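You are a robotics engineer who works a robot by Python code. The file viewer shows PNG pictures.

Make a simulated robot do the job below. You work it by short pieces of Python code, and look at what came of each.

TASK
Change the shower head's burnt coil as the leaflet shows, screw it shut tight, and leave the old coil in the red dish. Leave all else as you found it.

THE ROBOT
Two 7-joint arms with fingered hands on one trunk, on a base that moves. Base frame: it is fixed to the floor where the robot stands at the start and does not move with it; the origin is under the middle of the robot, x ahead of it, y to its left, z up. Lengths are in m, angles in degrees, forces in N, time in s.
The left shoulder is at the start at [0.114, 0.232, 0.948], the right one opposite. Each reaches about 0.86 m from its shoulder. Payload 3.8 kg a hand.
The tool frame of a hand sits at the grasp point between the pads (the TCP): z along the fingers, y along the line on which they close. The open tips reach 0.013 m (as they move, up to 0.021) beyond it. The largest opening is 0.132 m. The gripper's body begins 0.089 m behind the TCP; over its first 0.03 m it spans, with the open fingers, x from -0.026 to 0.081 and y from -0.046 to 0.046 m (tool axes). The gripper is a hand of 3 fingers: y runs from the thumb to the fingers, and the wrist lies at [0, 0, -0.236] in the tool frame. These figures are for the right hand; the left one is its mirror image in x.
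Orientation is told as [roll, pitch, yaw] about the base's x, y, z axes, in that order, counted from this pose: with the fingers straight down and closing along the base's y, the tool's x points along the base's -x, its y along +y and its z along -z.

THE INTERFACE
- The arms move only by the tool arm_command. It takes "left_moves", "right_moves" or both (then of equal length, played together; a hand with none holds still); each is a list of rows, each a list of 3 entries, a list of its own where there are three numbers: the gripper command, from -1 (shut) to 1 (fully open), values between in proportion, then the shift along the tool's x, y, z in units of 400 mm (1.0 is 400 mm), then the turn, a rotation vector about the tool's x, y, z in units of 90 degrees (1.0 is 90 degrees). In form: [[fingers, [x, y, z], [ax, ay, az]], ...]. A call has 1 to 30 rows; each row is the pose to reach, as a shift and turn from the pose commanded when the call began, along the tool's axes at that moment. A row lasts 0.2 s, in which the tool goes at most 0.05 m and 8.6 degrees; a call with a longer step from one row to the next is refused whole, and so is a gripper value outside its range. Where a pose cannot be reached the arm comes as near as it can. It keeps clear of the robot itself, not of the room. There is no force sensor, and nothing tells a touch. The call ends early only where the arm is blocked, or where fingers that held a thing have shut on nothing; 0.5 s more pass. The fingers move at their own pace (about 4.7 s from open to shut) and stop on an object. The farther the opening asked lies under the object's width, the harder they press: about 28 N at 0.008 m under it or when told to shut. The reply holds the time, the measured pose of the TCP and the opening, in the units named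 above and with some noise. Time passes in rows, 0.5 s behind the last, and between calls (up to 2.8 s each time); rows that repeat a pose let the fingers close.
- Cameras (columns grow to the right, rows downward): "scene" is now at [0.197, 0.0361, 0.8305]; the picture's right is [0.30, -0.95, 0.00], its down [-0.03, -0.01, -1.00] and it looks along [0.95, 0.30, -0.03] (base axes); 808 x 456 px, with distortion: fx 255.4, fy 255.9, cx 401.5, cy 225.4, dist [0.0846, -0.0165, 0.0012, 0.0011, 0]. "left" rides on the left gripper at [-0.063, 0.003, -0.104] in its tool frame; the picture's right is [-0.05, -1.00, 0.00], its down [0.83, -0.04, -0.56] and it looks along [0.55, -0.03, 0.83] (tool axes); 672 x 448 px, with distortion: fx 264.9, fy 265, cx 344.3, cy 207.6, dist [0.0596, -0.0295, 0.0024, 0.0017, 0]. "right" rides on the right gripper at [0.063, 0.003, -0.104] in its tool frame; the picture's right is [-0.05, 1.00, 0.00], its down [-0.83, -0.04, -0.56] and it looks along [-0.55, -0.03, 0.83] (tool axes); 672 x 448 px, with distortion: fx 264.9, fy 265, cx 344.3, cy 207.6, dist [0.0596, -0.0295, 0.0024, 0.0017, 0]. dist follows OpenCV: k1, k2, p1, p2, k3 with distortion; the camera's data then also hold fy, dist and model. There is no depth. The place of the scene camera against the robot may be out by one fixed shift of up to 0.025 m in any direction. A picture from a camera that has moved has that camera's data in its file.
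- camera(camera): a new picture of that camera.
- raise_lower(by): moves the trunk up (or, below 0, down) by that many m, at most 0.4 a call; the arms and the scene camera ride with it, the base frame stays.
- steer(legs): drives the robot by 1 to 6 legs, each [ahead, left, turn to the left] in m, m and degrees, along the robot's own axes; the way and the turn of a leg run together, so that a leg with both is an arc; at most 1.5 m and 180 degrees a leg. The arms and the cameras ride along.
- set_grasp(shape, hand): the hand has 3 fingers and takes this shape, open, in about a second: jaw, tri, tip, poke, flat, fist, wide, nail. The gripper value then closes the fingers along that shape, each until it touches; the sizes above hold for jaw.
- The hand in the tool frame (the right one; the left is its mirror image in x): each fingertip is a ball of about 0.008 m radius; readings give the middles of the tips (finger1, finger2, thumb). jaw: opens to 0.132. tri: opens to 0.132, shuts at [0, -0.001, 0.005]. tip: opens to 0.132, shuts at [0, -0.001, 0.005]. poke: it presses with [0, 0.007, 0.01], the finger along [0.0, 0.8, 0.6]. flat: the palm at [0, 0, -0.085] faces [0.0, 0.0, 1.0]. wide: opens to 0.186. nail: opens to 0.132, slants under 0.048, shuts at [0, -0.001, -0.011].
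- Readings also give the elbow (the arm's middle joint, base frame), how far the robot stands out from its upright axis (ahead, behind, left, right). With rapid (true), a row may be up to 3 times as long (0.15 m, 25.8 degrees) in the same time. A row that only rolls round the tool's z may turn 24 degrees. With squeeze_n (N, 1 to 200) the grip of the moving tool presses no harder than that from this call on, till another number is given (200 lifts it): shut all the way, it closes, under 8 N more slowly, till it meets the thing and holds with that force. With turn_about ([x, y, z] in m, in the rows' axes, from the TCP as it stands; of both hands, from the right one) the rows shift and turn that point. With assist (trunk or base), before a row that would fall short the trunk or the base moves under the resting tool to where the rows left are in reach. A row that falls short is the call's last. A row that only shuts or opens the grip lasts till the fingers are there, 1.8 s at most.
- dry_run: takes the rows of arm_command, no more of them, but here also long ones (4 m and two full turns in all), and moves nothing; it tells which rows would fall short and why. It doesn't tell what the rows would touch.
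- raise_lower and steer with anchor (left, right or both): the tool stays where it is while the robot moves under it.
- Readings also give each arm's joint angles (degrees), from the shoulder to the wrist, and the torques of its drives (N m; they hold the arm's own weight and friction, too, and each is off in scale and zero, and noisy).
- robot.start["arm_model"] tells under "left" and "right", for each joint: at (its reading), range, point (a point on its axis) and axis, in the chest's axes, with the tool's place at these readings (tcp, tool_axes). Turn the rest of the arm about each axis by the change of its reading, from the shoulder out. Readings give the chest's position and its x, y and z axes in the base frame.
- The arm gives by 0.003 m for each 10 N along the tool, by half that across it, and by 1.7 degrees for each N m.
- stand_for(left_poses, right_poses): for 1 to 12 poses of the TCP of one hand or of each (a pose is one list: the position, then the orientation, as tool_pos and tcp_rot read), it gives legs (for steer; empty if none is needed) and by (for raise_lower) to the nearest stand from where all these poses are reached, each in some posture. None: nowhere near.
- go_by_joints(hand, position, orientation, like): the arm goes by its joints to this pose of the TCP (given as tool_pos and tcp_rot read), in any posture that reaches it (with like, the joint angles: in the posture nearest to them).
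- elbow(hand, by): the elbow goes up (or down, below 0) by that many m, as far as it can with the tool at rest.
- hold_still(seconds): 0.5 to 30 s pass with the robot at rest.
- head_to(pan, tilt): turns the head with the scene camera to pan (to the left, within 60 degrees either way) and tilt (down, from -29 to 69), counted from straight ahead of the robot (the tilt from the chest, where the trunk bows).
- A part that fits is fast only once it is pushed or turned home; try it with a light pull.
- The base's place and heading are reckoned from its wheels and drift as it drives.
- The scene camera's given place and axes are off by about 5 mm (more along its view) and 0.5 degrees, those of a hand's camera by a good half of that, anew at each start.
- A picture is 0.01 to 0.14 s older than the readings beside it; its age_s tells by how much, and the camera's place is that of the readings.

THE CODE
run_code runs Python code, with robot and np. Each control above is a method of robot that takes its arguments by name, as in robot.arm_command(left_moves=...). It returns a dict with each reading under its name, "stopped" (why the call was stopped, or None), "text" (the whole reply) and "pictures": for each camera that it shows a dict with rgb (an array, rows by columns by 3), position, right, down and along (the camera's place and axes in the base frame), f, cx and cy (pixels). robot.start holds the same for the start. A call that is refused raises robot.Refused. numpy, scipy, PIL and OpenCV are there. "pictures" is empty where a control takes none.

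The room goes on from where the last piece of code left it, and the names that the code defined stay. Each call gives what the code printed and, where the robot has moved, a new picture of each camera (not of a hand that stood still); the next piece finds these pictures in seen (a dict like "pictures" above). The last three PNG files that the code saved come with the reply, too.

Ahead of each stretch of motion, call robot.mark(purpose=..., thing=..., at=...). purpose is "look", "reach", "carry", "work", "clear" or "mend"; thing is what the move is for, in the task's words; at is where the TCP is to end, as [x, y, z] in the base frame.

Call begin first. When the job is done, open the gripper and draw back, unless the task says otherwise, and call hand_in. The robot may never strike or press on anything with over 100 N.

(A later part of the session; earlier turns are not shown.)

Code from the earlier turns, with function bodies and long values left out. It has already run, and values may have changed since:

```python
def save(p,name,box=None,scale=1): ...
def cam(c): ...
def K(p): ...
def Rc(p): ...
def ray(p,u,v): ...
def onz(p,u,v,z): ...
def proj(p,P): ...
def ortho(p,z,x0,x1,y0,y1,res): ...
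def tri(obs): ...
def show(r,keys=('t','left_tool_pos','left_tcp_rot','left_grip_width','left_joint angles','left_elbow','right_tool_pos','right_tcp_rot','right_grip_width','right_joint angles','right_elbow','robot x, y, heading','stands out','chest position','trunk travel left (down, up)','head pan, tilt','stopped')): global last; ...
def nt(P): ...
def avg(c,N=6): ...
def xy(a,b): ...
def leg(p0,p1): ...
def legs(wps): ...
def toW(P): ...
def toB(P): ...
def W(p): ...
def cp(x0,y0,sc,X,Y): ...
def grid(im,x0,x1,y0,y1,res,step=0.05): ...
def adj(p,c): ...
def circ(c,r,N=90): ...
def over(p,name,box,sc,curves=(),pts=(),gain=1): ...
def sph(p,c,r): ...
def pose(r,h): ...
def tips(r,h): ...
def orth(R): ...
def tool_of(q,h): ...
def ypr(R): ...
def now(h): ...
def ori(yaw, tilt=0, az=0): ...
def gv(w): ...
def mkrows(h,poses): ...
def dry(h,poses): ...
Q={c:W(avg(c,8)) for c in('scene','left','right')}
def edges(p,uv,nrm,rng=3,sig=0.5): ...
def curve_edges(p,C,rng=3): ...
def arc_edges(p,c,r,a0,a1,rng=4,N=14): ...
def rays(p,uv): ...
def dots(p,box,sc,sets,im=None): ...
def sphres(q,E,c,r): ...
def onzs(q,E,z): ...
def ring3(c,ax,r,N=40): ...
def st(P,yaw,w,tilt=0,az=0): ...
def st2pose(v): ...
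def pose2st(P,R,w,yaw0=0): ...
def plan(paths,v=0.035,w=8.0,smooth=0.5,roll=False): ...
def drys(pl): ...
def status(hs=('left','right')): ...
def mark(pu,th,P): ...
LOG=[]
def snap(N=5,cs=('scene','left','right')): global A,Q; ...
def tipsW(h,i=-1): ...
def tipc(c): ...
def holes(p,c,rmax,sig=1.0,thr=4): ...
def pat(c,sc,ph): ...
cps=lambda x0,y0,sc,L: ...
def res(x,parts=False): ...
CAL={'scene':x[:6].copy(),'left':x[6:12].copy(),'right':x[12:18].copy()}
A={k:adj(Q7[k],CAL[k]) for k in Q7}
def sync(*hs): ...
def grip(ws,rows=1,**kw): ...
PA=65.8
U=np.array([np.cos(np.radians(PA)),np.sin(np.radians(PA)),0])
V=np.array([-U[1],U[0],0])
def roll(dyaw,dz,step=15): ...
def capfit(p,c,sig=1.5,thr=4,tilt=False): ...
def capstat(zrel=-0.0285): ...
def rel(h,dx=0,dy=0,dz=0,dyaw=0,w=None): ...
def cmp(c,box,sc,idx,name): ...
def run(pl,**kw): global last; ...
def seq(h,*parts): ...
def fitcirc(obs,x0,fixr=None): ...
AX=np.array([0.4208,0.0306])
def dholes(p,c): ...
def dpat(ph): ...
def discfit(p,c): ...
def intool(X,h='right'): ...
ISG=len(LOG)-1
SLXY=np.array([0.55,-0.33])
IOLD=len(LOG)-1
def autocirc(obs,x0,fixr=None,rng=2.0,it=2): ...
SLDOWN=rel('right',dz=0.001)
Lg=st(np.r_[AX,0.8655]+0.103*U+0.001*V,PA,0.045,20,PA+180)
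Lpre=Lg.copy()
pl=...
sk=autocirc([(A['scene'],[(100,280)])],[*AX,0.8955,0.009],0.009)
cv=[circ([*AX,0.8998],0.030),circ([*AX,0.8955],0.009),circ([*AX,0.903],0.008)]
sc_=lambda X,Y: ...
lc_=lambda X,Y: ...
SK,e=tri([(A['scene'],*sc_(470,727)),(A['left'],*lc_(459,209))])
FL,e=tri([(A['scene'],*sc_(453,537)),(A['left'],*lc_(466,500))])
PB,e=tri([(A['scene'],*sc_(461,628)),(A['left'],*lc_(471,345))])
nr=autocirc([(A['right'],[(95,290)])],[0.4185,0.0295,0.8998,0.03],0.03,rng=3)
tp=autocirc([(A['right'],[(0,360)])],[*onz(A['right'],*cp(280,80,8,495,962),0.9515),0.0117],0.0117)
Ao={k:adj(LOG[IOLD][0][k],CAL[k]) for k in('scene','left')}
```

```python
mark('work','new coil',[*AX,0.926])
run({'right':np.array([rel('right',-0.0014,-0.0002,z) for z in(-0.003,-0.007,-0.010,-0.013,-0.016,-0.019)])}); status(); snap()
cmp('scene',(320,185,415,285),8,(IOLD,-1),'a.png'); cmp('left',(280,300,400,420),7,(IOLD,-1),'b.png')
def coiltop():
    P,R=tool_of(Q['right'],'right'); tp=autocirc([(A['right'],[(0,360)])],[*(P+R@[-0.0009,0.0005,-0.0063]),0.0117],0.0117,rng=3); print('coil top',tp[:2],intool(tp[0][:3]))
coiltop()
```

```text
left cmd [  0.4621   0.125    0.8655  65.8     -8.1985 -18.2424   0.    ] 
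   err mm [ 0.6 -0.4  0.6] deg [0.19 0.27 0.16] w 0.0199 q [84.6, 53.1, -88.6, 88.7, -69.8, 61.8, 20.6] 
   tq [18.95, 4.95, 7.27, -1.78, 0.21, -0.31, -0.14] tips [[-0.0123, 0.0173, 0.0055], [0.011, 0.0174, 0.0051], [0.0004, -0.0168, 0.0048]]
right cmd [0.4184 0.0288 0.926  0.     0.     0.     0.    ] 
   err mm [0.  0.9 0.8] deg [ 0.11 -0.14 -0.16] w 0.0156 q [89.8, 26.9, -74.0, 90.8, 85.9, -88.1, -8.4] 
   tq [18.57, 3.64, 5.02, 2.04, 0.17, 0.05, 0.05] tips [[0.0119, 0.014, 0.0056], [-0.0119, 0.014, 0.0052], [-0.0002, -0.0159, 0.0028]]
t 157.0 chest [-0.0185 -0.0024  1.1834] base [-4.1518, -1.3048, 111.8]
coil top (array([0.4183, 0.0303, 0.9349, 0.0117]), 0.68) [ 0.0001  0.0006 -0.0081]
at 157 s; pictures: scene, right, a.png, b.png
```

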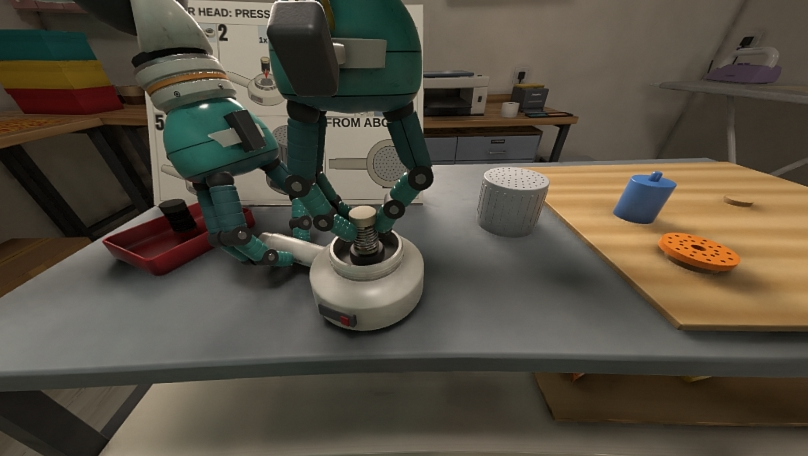

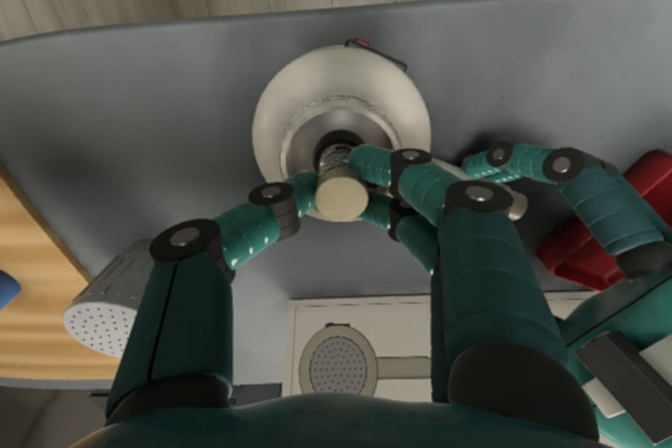

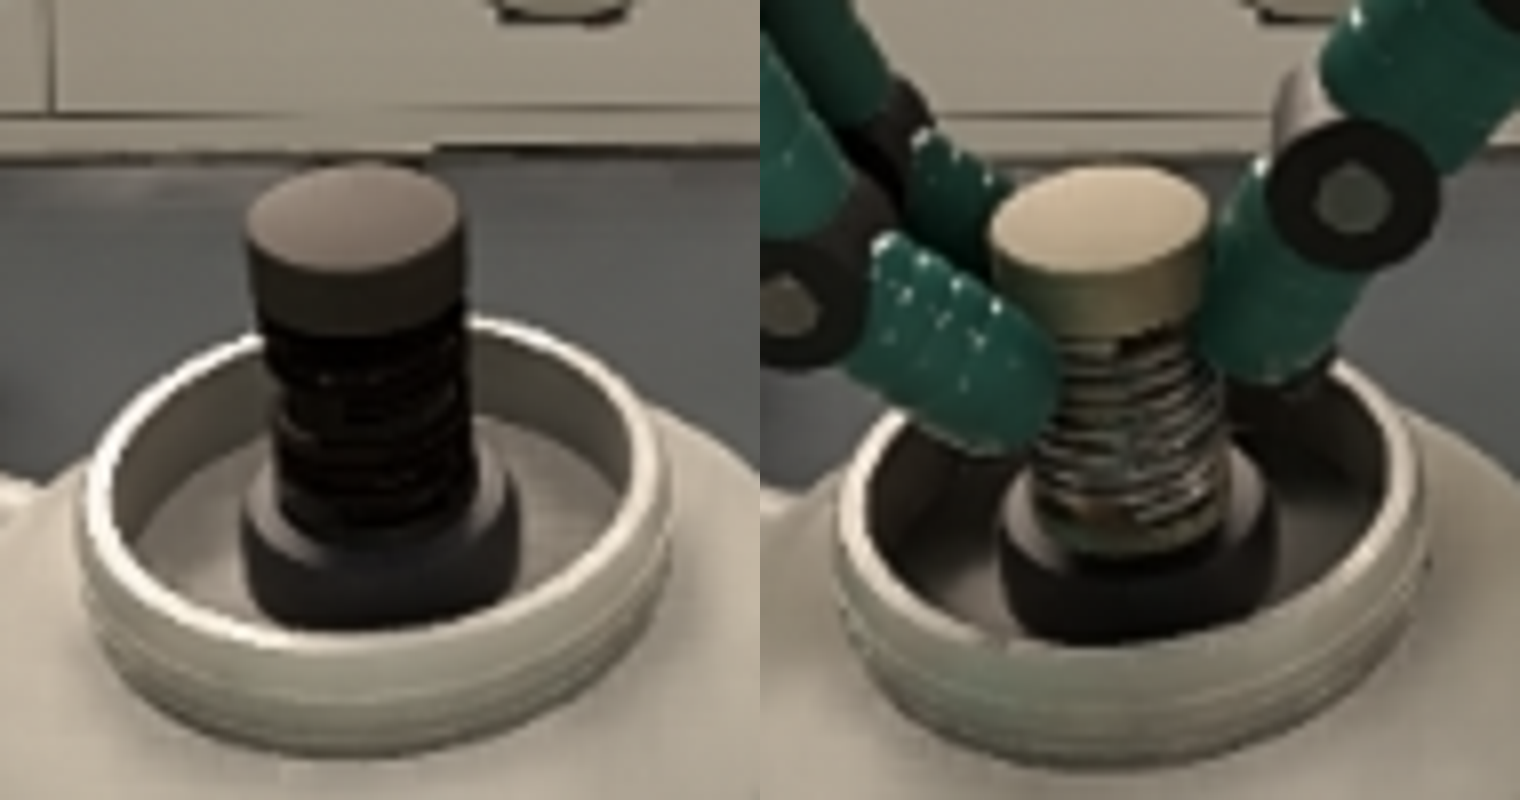

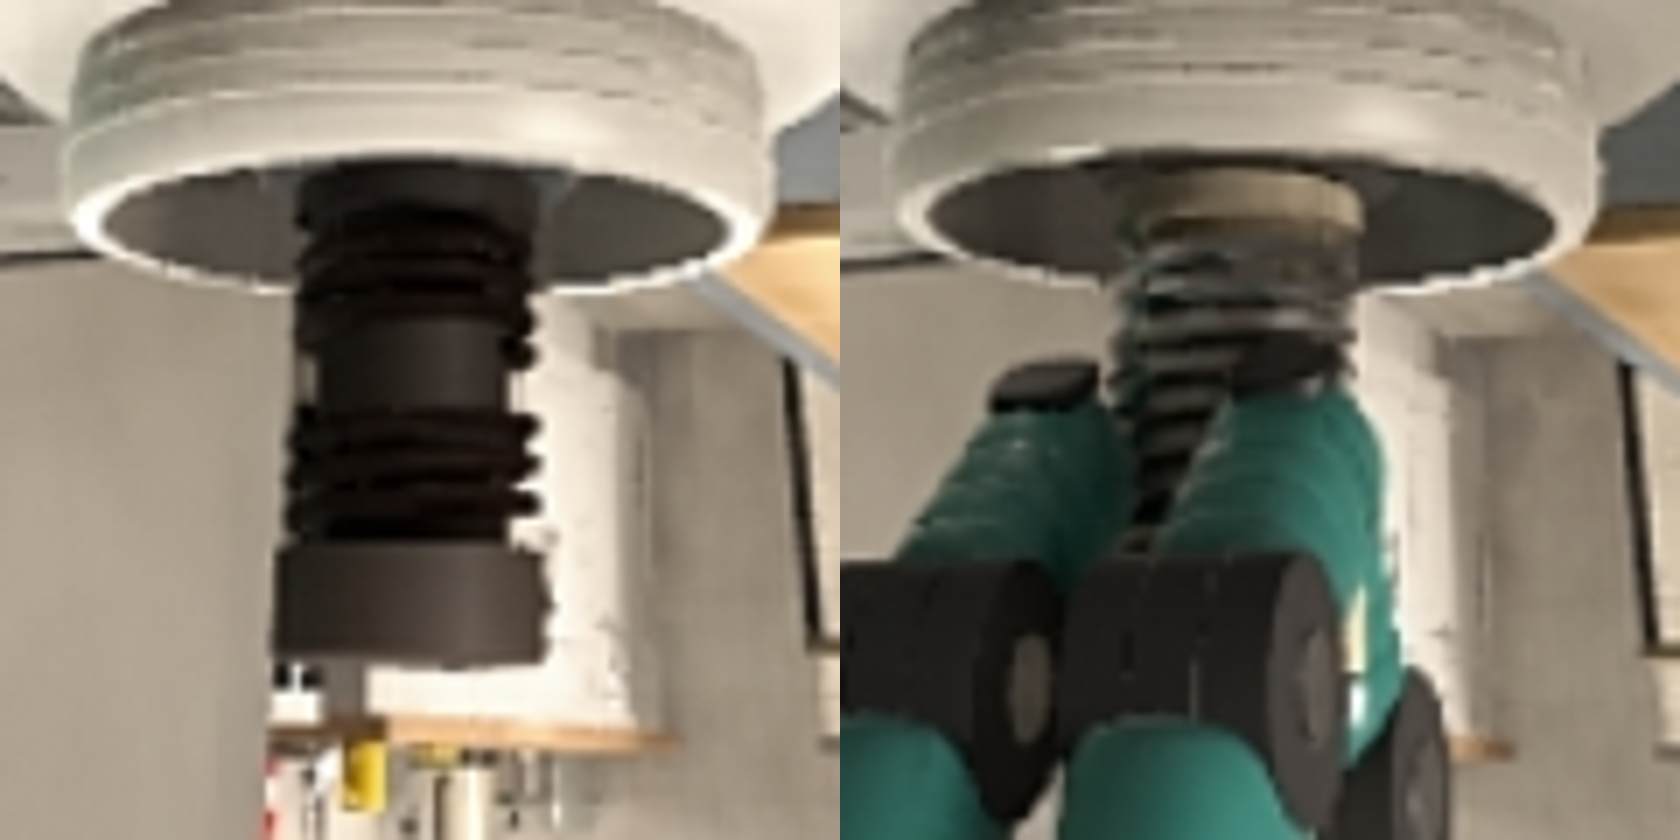

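```python
run({'right':np.array([rel('right',dz=z) for z in(-0.002,-0.004,-0.006,-0.0075)])}); status(); snap(); IPRESS=len(LOG)-1
cmp('scene',(320,185,415,285),6,(IOLD,-2,-1),'a.png'); cmp('left',(300,310,380,400),7,(IOLD,-2,-1),'b.png'); coiltop()
```

```text
left cmd [  0.4621   0.125    0.8655  65.8     -8.1985 -18.2424   0.    ] 
   err mm [-0.8 -0.4 -1.6] deg [0.28 0.3  0.14] w 0.0198 q [84.4, 53.1, -88.7, 88.5, -69.8, 61.8, 20.5] 
   tq [19.06, 4.17, 7.92, -1.53, 0.58, -0.36, -0.21] tips [[-0.0123, 0.0173, 0.0055], [0.011, 0.0174, 0.0051], [0.0004, -0.0168, 0.0048]]
right cmd [0.4184 0.0288 0.9185 0.     0.     0.     0.    ] 
   err mm [0.4 0.3 4.7] deg [0.09 0.04 0.03] w 0.016 q [89.5, 26.9, -74.0, 90.6, 85.5, -87.8, -8.6] 
   tq [12.14, 3.28, 1.8, 0.65, 0.07, 0.4, 0.02] tips [[0.0119, 0.014, 0.0056], [-0.0122, 0.0124, 0.0042], [-0.0002, -0.0159, 0.0028]]
t 157.9 chest [-0.0193 -0.0004  1.183 ] base [-4.1518, -1.3048, 111.8]
coil top (array([0.4189, 0.0292, 0.9316, 0.0117]), 0.53) [-0.0001  0.0001 -0.0083]
at 158 s; pictures: scene, a.png, b.png
```

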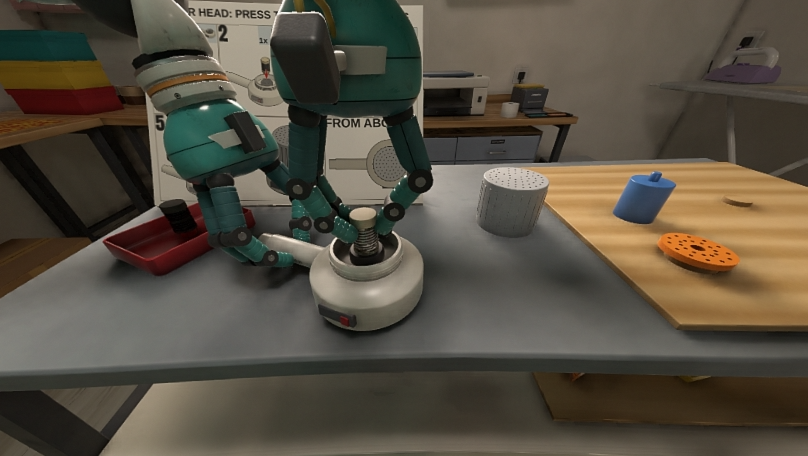

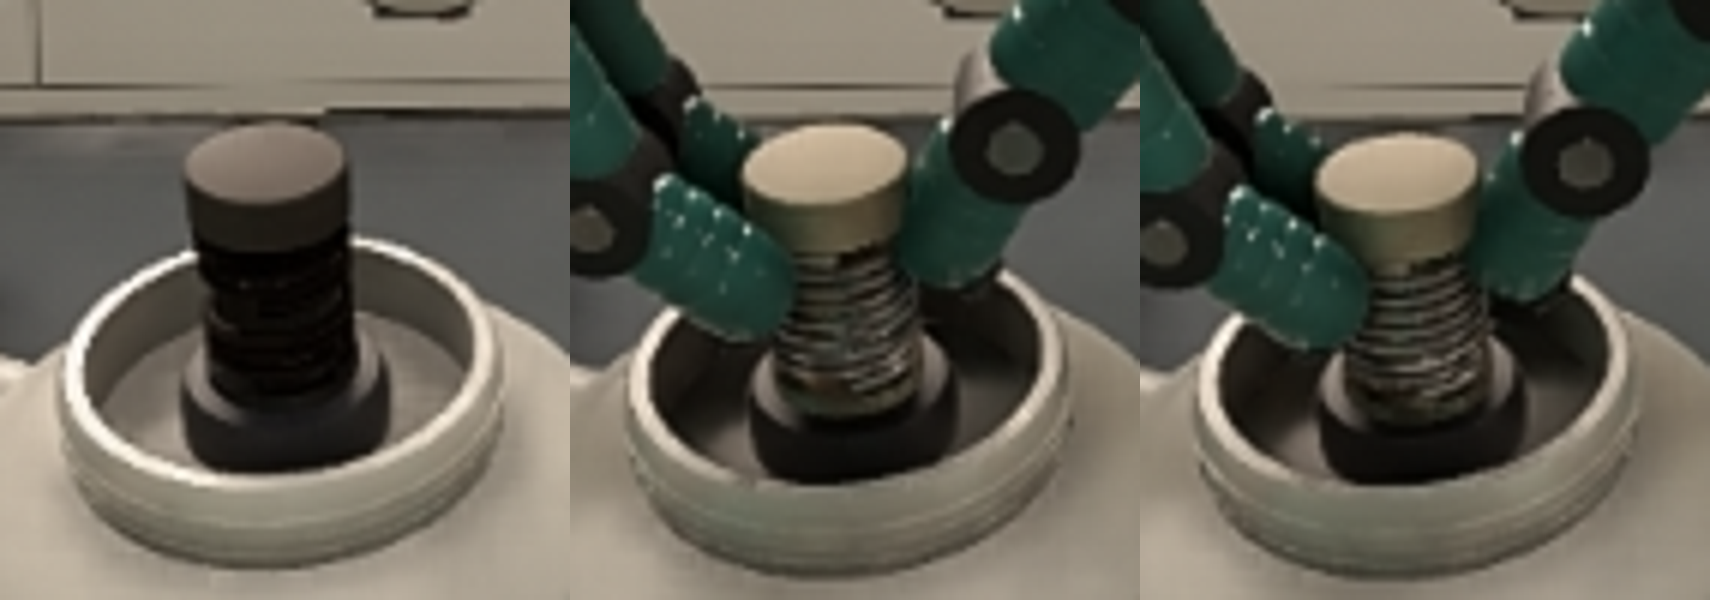

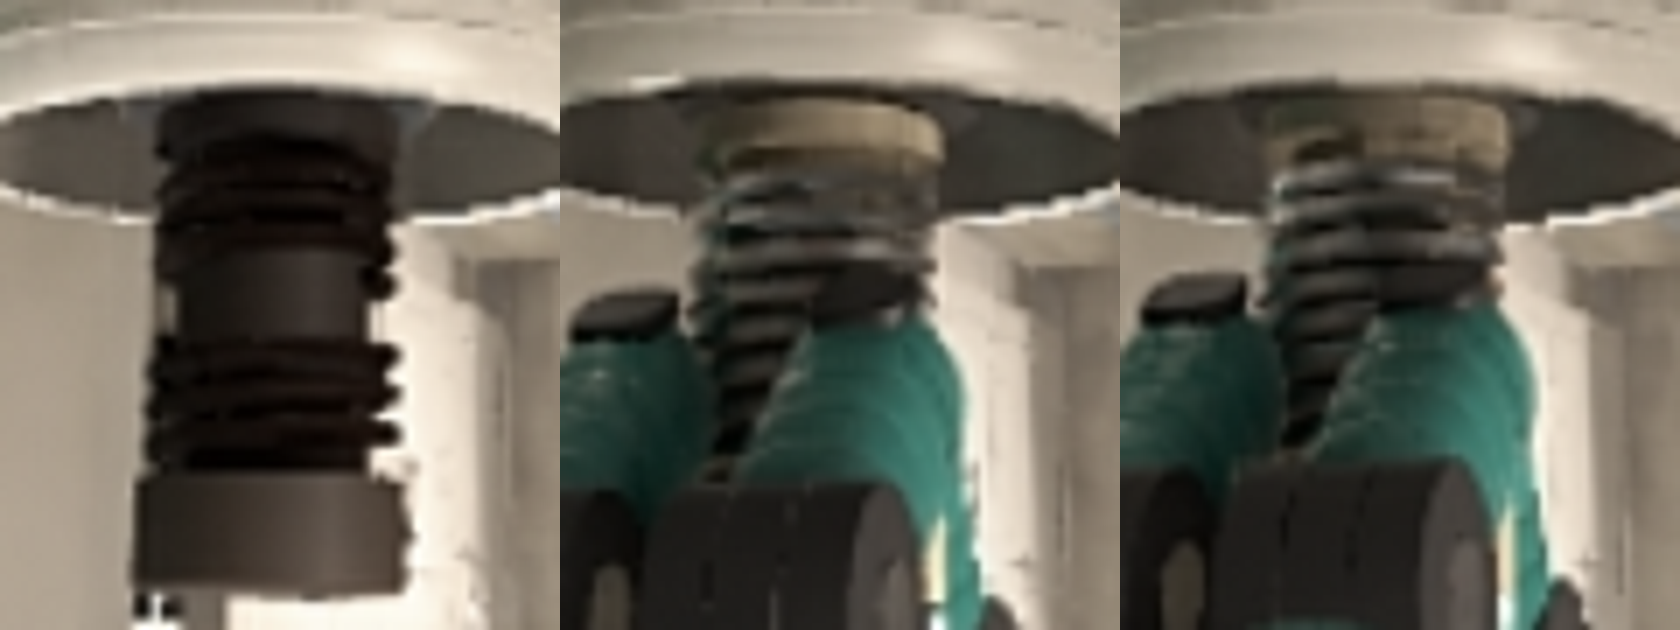

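```python
run({'right':np.array([rel('right',dz=z) for z in(0.003,0.0058,0.0075)])}); status(); snap()
cmp('scene',(320,185,415,285),6,(-3,-2,-1),'a.png'); cmp('left',(300,310,380,400),7,(-3,-2,-1),'b.png'); coiltop()
```

```text
left cmd [  0.4621   0.125    0.8655  65.8     -8.1985 -18.2424   0.    ] 
   err mm [-0.7 -0.7  0.7] deg [0.16 0.13 0.1 ] w 0.0198 q [84.6, 53.2, -88.6, 88.7, -69.6, 61.9, 20.5] 
   tq [19.33, 5.43, 7.91, -2.02, 0.43, -0.17, -0.17] tips [[-0.0123, 0.0173, 0.0055], [0.011, 0.0174, 0.0051], [0.0004, -0.0168, 0.0048]]
right cmd [0.4184 0.0288 0.926  0.     0.     0.     0.    ] 
   err mm [-2. -0. -2.] deg [-0.02 -0.15 -0.2 ] w 0.0159 q [89.7, 27.0, -73.9, 90.8, 85.8, -88.2, -8.5] 
   tq [20.28, 3.93, 5.66, 1.24, -0.08, 0.09, 0.03] tips [[0.0119, 0.014, 0.0056], [-0.0123, 0.0124, 0.0047], [-0.0002, -0.0159, 0.0028]]
t 158.8 chest [-0.0185 -0.0018  1.1832] base [-4.1518, -1.3048, 111.8]
coil top (array([0.416 , 0.0289, 0.9328, 0.0117]), 0.66) [ 0.0004  0.0001 -0.0088]
at 159 s; pictures: scene, a.png, b.png
```

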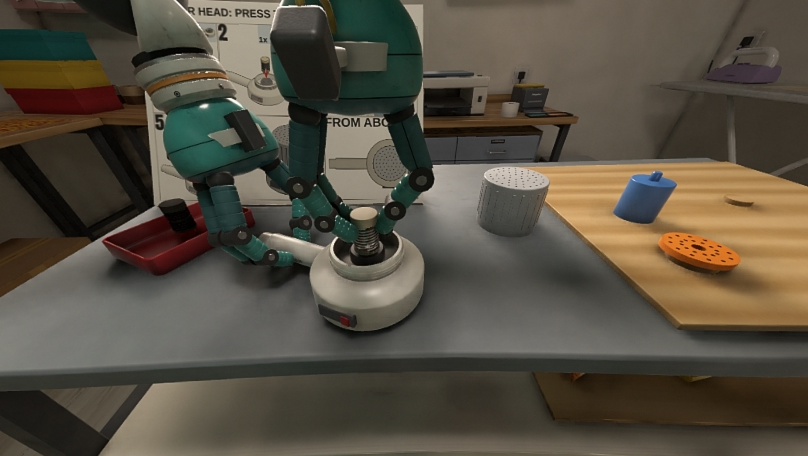

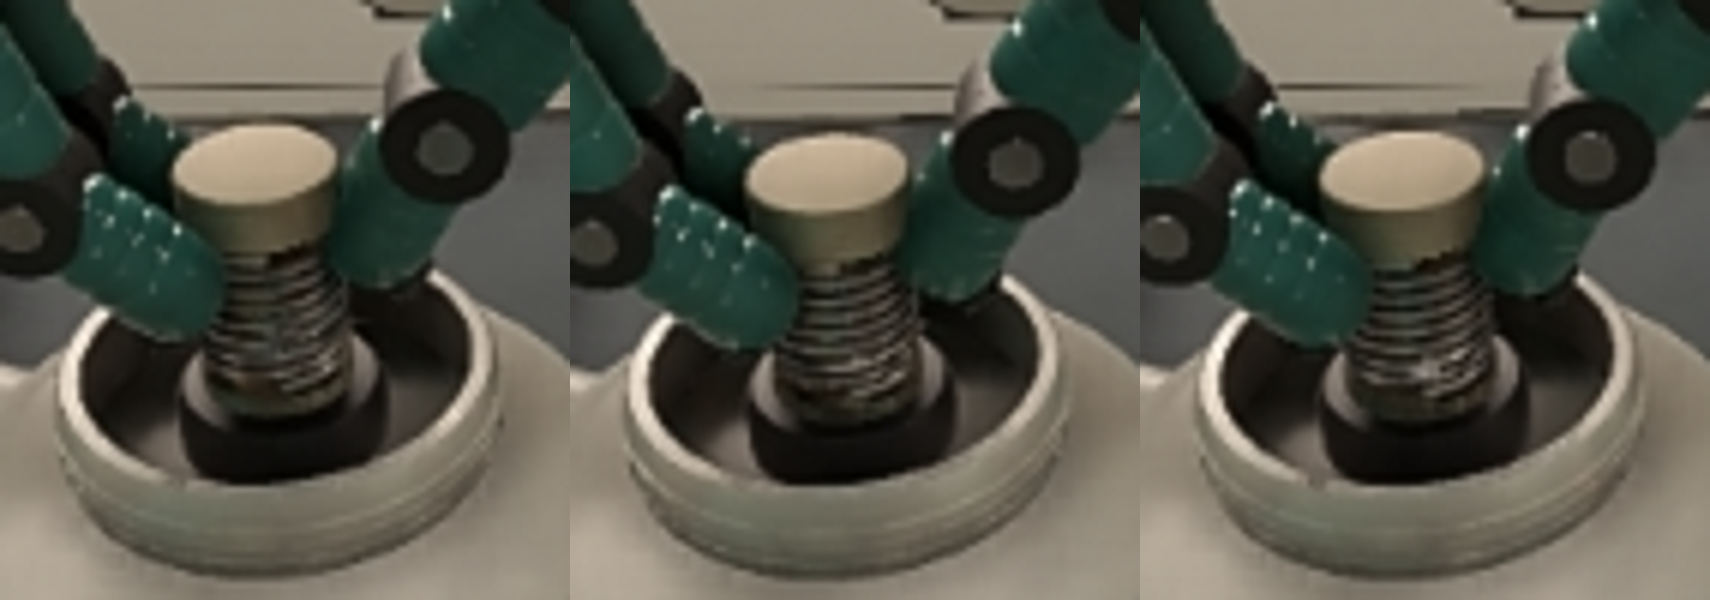

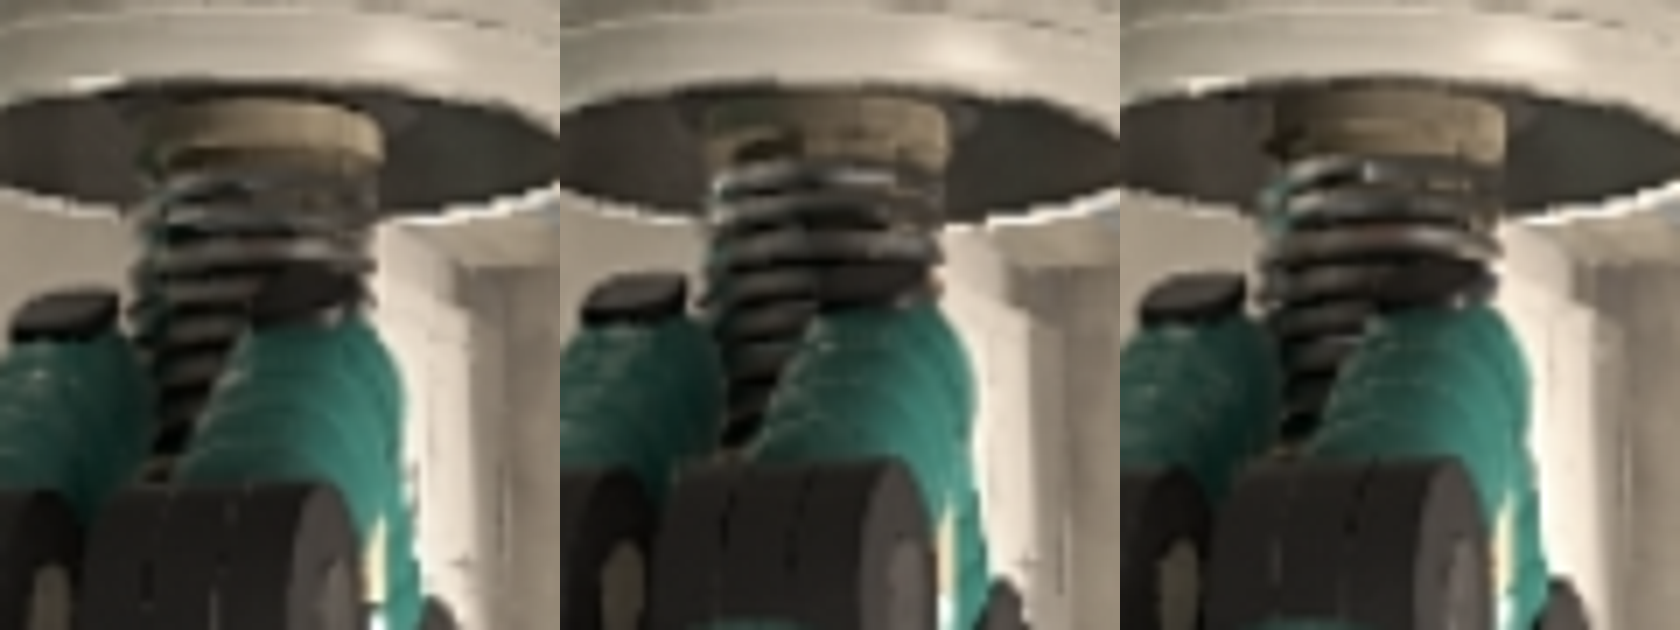

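```python
run({'right':np.array([rel('right',dz=0.0011)])}); status(('right',)); snap()
cmp('left',(300,310,380,400),7,(-3,-2,-1),'b.png')
```

```text
right cmd [0.4184 0.0288 0.9271 0.     0.     0.     0.    ] 
   err mm [-1.  -0.2 -0.5] deg [ 0.11 -0.16 -0.1 ] w 0.0159 q [89.8, 27.0, -73.8, 90.9, 85.8, -88.2, -8.4] 
   tq [21.4, 4.61, 6.31, 1.2, 0.15, -0.19, 0.02] tips [[0.0119, 0.014, 0.0056], [-0.0123, 0.0124, 0.0047], [-0.0002, -0.0159, 0.0028]]
t 159.2 chest [-0.0186 -0.0017  1.1833] base [-4.1518, -1.3048, 111.8]
at 159 s; pictures: scene, b.png
```

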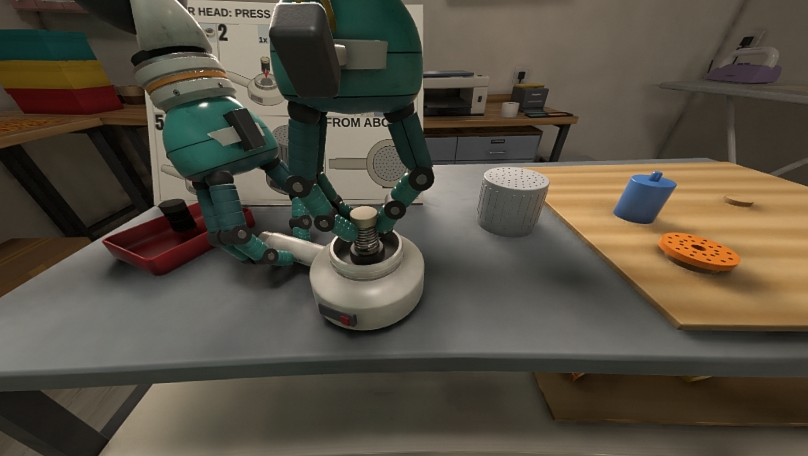

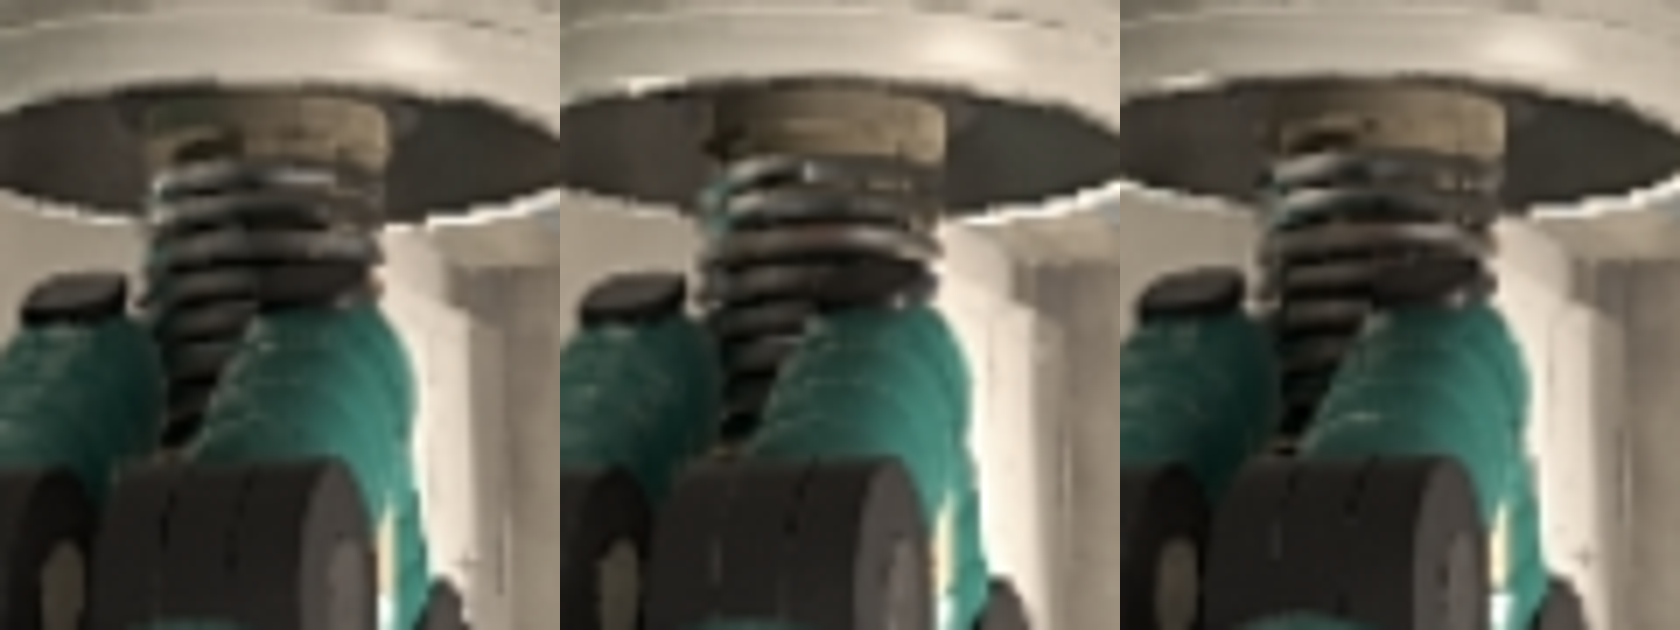

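```python
mark('clear','new coil',rel('right',dz=0.04))
run({'right':np.array([rel('right',dz=-0.0025),rel('right',dz=-0.0025,w=0.048)])}); print(last['right_grip_width'])
assert last['right_grip_width']>0.04
mark('reach','blue sleeve',SLDOWN)
run(plan({'right':[rel('right',dz=0.05,w=0.05),st([0.45,-0.08,0.985],0,0.06),st([0.535,-0.30,0.975],0,0.064),st([*SLXY,0.945],0,0.064),st([*SLXY,0.915],0,0.064)]},v=0.035)); status(('right',)); snap(); INEW=len(LOG)-1
def sleevetop(c):
    f=autocirc([(A['right'],[(-125,125)])],[*c,0.021],0.021,rng=4,it=3); print('sleeve top',f[:2],intool(f[0][:3])); return f[0][:3]
X=sleevetop([0.551,-0.329,0.898])
over(A['right'],'c.png',(240,90,460,260),5,[circ(X,0.021)])
cmp('scene',(320,185,415,285),8,(IOLD,-1),'a.png'); cmp('left',(280,300,400,420),7,(IOLD,-1),'b.png')
Qk,Ak=Q,A
for i in(ISG,ISG+1,IOLD+1):
    Q=LOG[i][0]; A={k:adj(Q[k],CAL[k]) for k in Q}; P,R=tool_of(Q['right'],'right'); sleevetop(P+[0,0,0.0108])
Q,A=Qk,Ak
```

```text
0.0478
right cmd [ 0.55  -0.33   0.915  0.     0.     0.     0.064] 
   err mm [-0.2  0.8 -0.3] deg [ 0.1  -0.22 -0.18] w 0.0636 q [76.9, 59.8, -68.0, 71.9, 88.7, -85.3, -62.2] 
   tq [19.26, 7.46, 4.89, 1.21, -0.14, 0.1, 0.07] tips [[0.0126, 0.0396, 0.0055], [-0.0119, 0.0397, 0.005], [-0.0002, -0.0413, 0.0036]]
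t 164.3 chest [-0.0185 -0.0016  1.1832] base [-4.1517, -1.3048, 111.8]
sleeve top (array([ 0.5494, -0.3289,  0.9015,  0.021 ]), 0.37) [0.0004 0.0004 0.0132]
sleeve top (array([0.4195, 0.0305, 0.9397, 0.021 ]), 0.63) [ 0.0006  0.0002 -0.0125]
sleeve top (array([0.4179, 0.0302, 0.9526, 0.021 ]), 0.65) [ 0.0009  0.0002 -0.0126]
sleeve top (array([ 0.5493, -0.3294,  0.9004,  0.021 ]), 0.6) [ 0.0014 -0.0002 -0.0129]
at 164 s; pictures: scene, right, c.png, a.png, b.png
```

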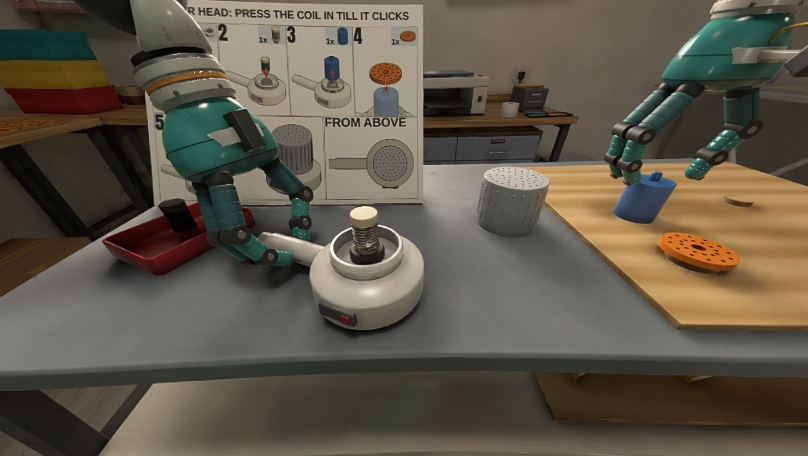

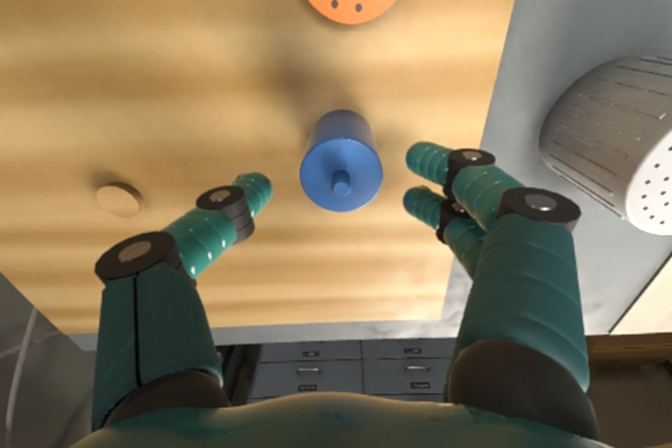

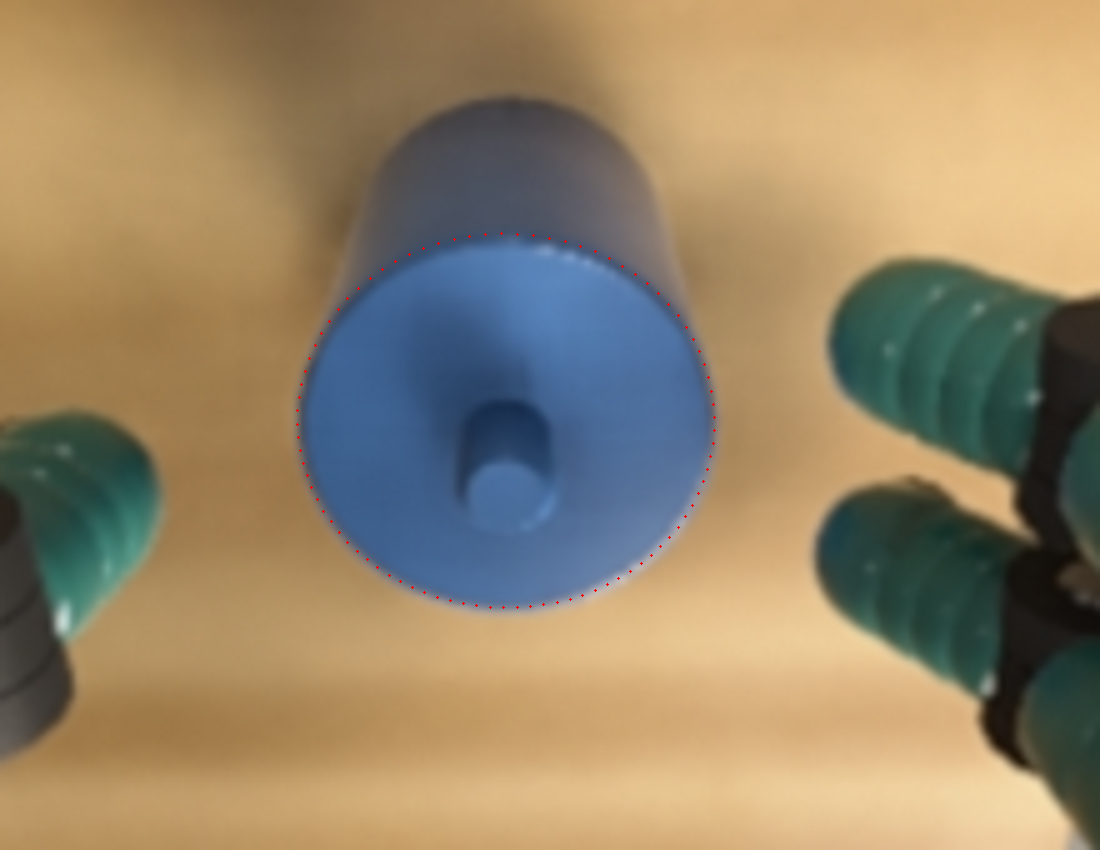

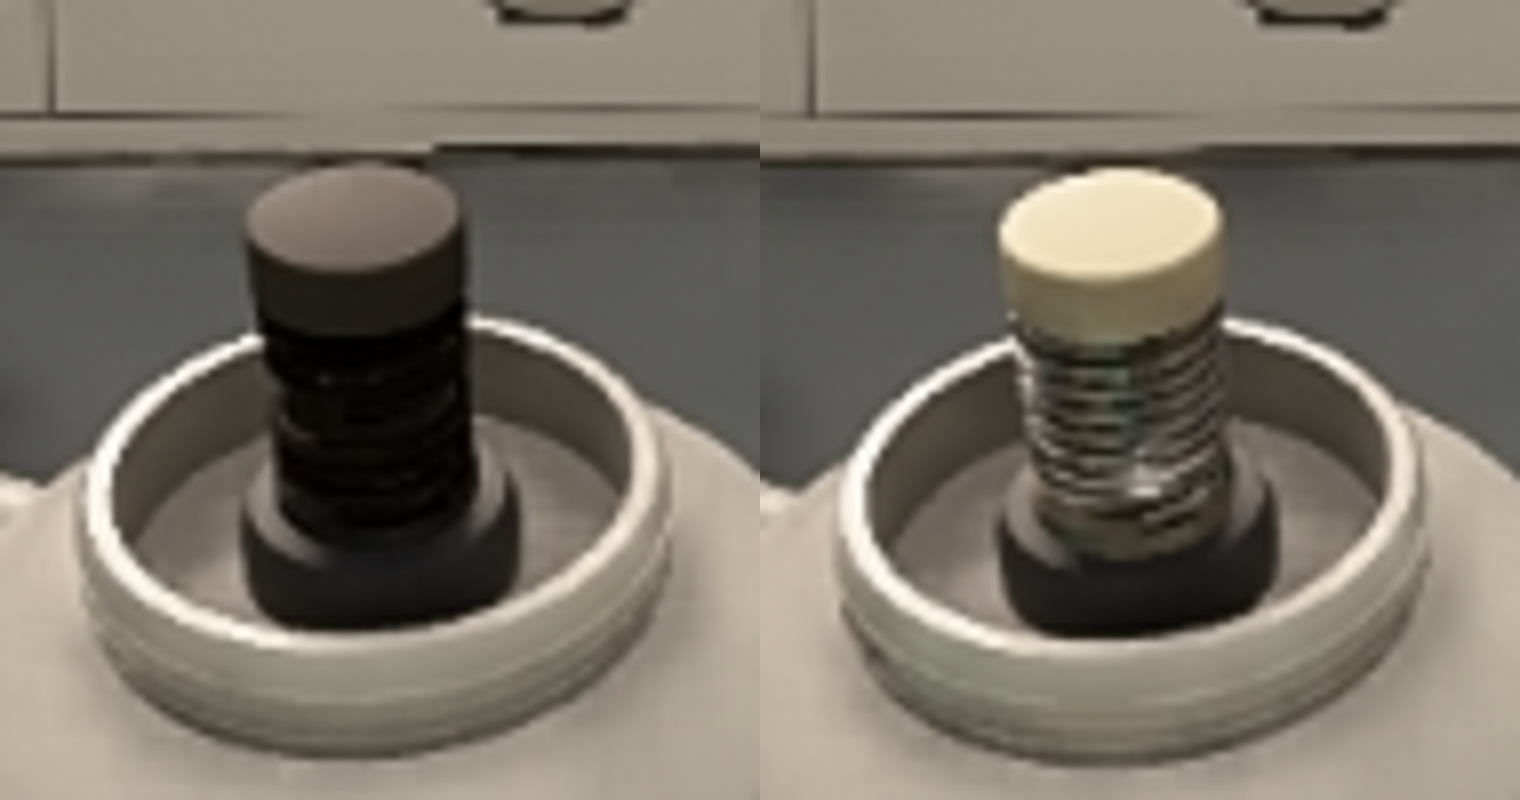

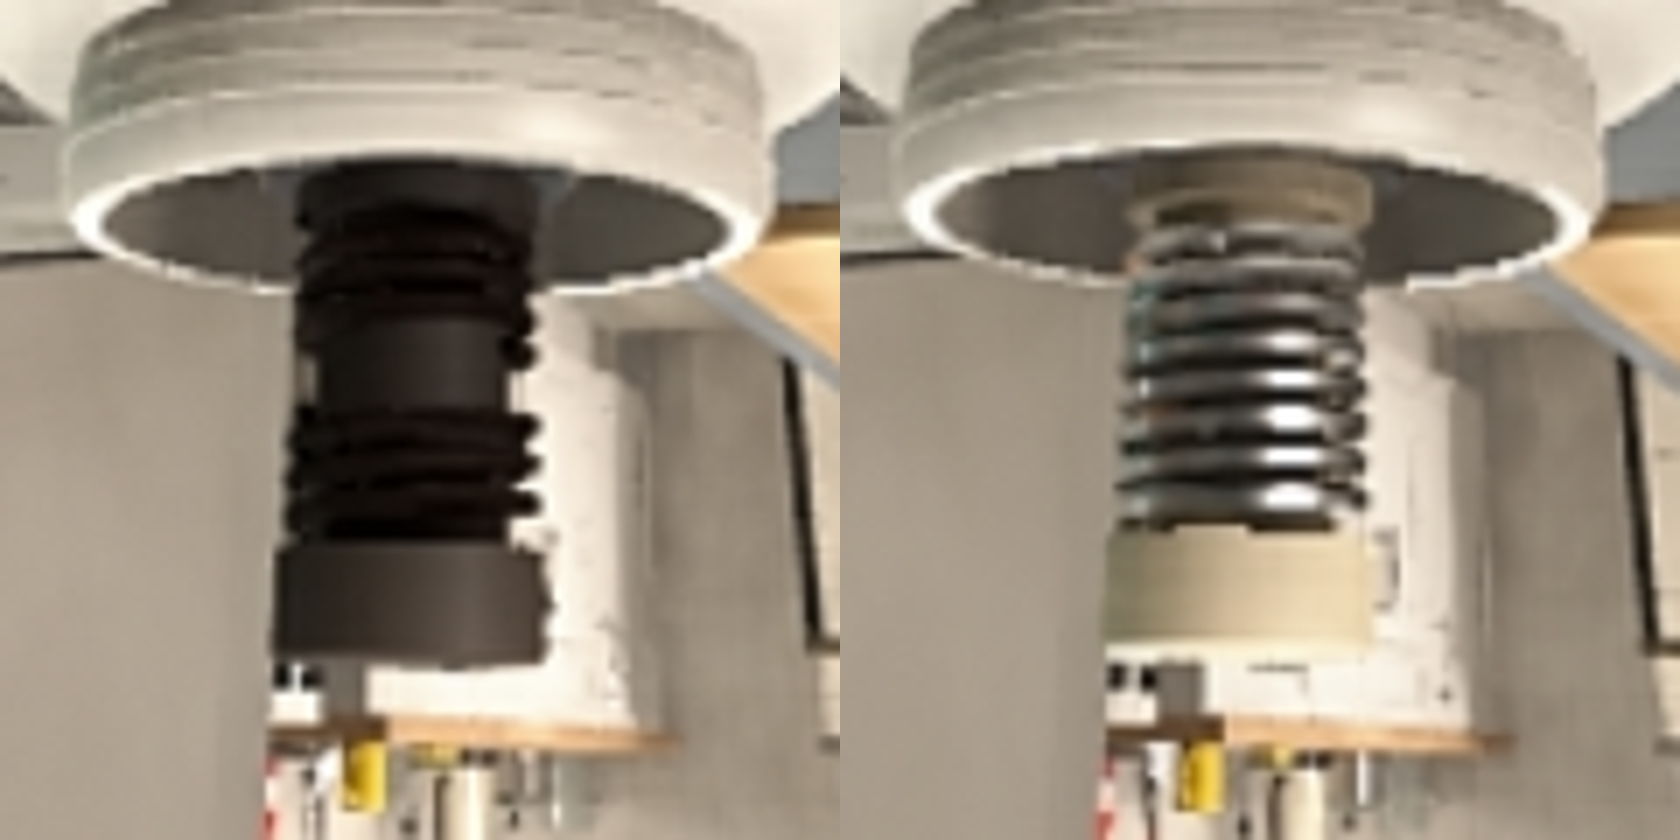

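```python
run(plan({'right':[st([0.5502,-0.3298,0.889],0,0.058)]},v=0.012)); grip({'right':0},2,squeeze_n=14); status(('right',))
assert 0.03<last['right_grip_width']<0.042
mark('carry','blue sleeve',[*AX,0.9275])
run(plan({'right':[rel('right',dz=0.06),st([0.52,-0.28,0.99],0,0),st([0.44,-0.06,1.003],0,0),st([0.4188,0.0288,1.0],0,0),st([0.4188,0.0288,0.981],0,0)]},v=0.035)); status(('right',)); snap()
P,R=tool_of(Q['right'],'right'); X=sleevetop(P+[0,0,0.012])
AX=np.array([0.4202,0.0305])
cv=[circ([*AX,0.8998],0.030),circ([*AX,0.9328],0.0117),circ([*AX,0.9395],0.021),circ([*AX,0.992],0.021)]
over(A['scene'],'a.png',(300,110,420,290),7,cv); over(A['left'],'b.png',(270,300,410,448),7,cv); over(A['right'],'c.png',(270,70,410,250),6,cv);
```

```text
right cmd [ 0.5502 -0.3298  0.889   0.      0.      0.      0.    ] 
   err mm [ 0.1 -1.2  0. ] deg [-0.05 -0.16 -0.19] w 0.0355 q [75.7, 58.8, -70.2, 70.9, 88.5, -82.0, -62.4] 
   tq [19.75, 7.23, 4.86, 0.79, -0.01, 0.0, 0.04] tips [[0.0122, 0.0241, 0.0057], [-0.0118, 0.0259, 0.0047], [-0.0001, -0.0263, 0.0046]]
t 167.3 chest [-0.0183 -0.0017  1.1831] base [-4.1518, -1.3048, 111.8]
right cmd [0.4188 0.0288 0.981  0.     0.     0.     0.    ] 
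   err mm [-1.8  0.4 -0.6] deg [-0.02 -0.18 -0.2 ] w 0.0355 q [94.8, 28.6, -71.0, 91.3, 91.2, -92.0, -8.2] 
   tq [19.15, 5.07, 5.41, 0.96, -0.09, 0.12, 0.0] tips [[0.0122, 0.0241, 0.0057], [-0.0118, 0.0259, 0.0047], [-0.0001, -0.0263, 0.0046]]
t 171.0 chest [-0.0188 -0.0017  1.1834] base [-4.1517, -1.3048, 111.8]
sleeve top (array([0.4171, 0.0292, 0.9934, 0.021 ]), 0.49) [ 0.     -0.0001 -0.013 ]
at 171 s; pictures: scene, right, a.png, b.png, c.png
```

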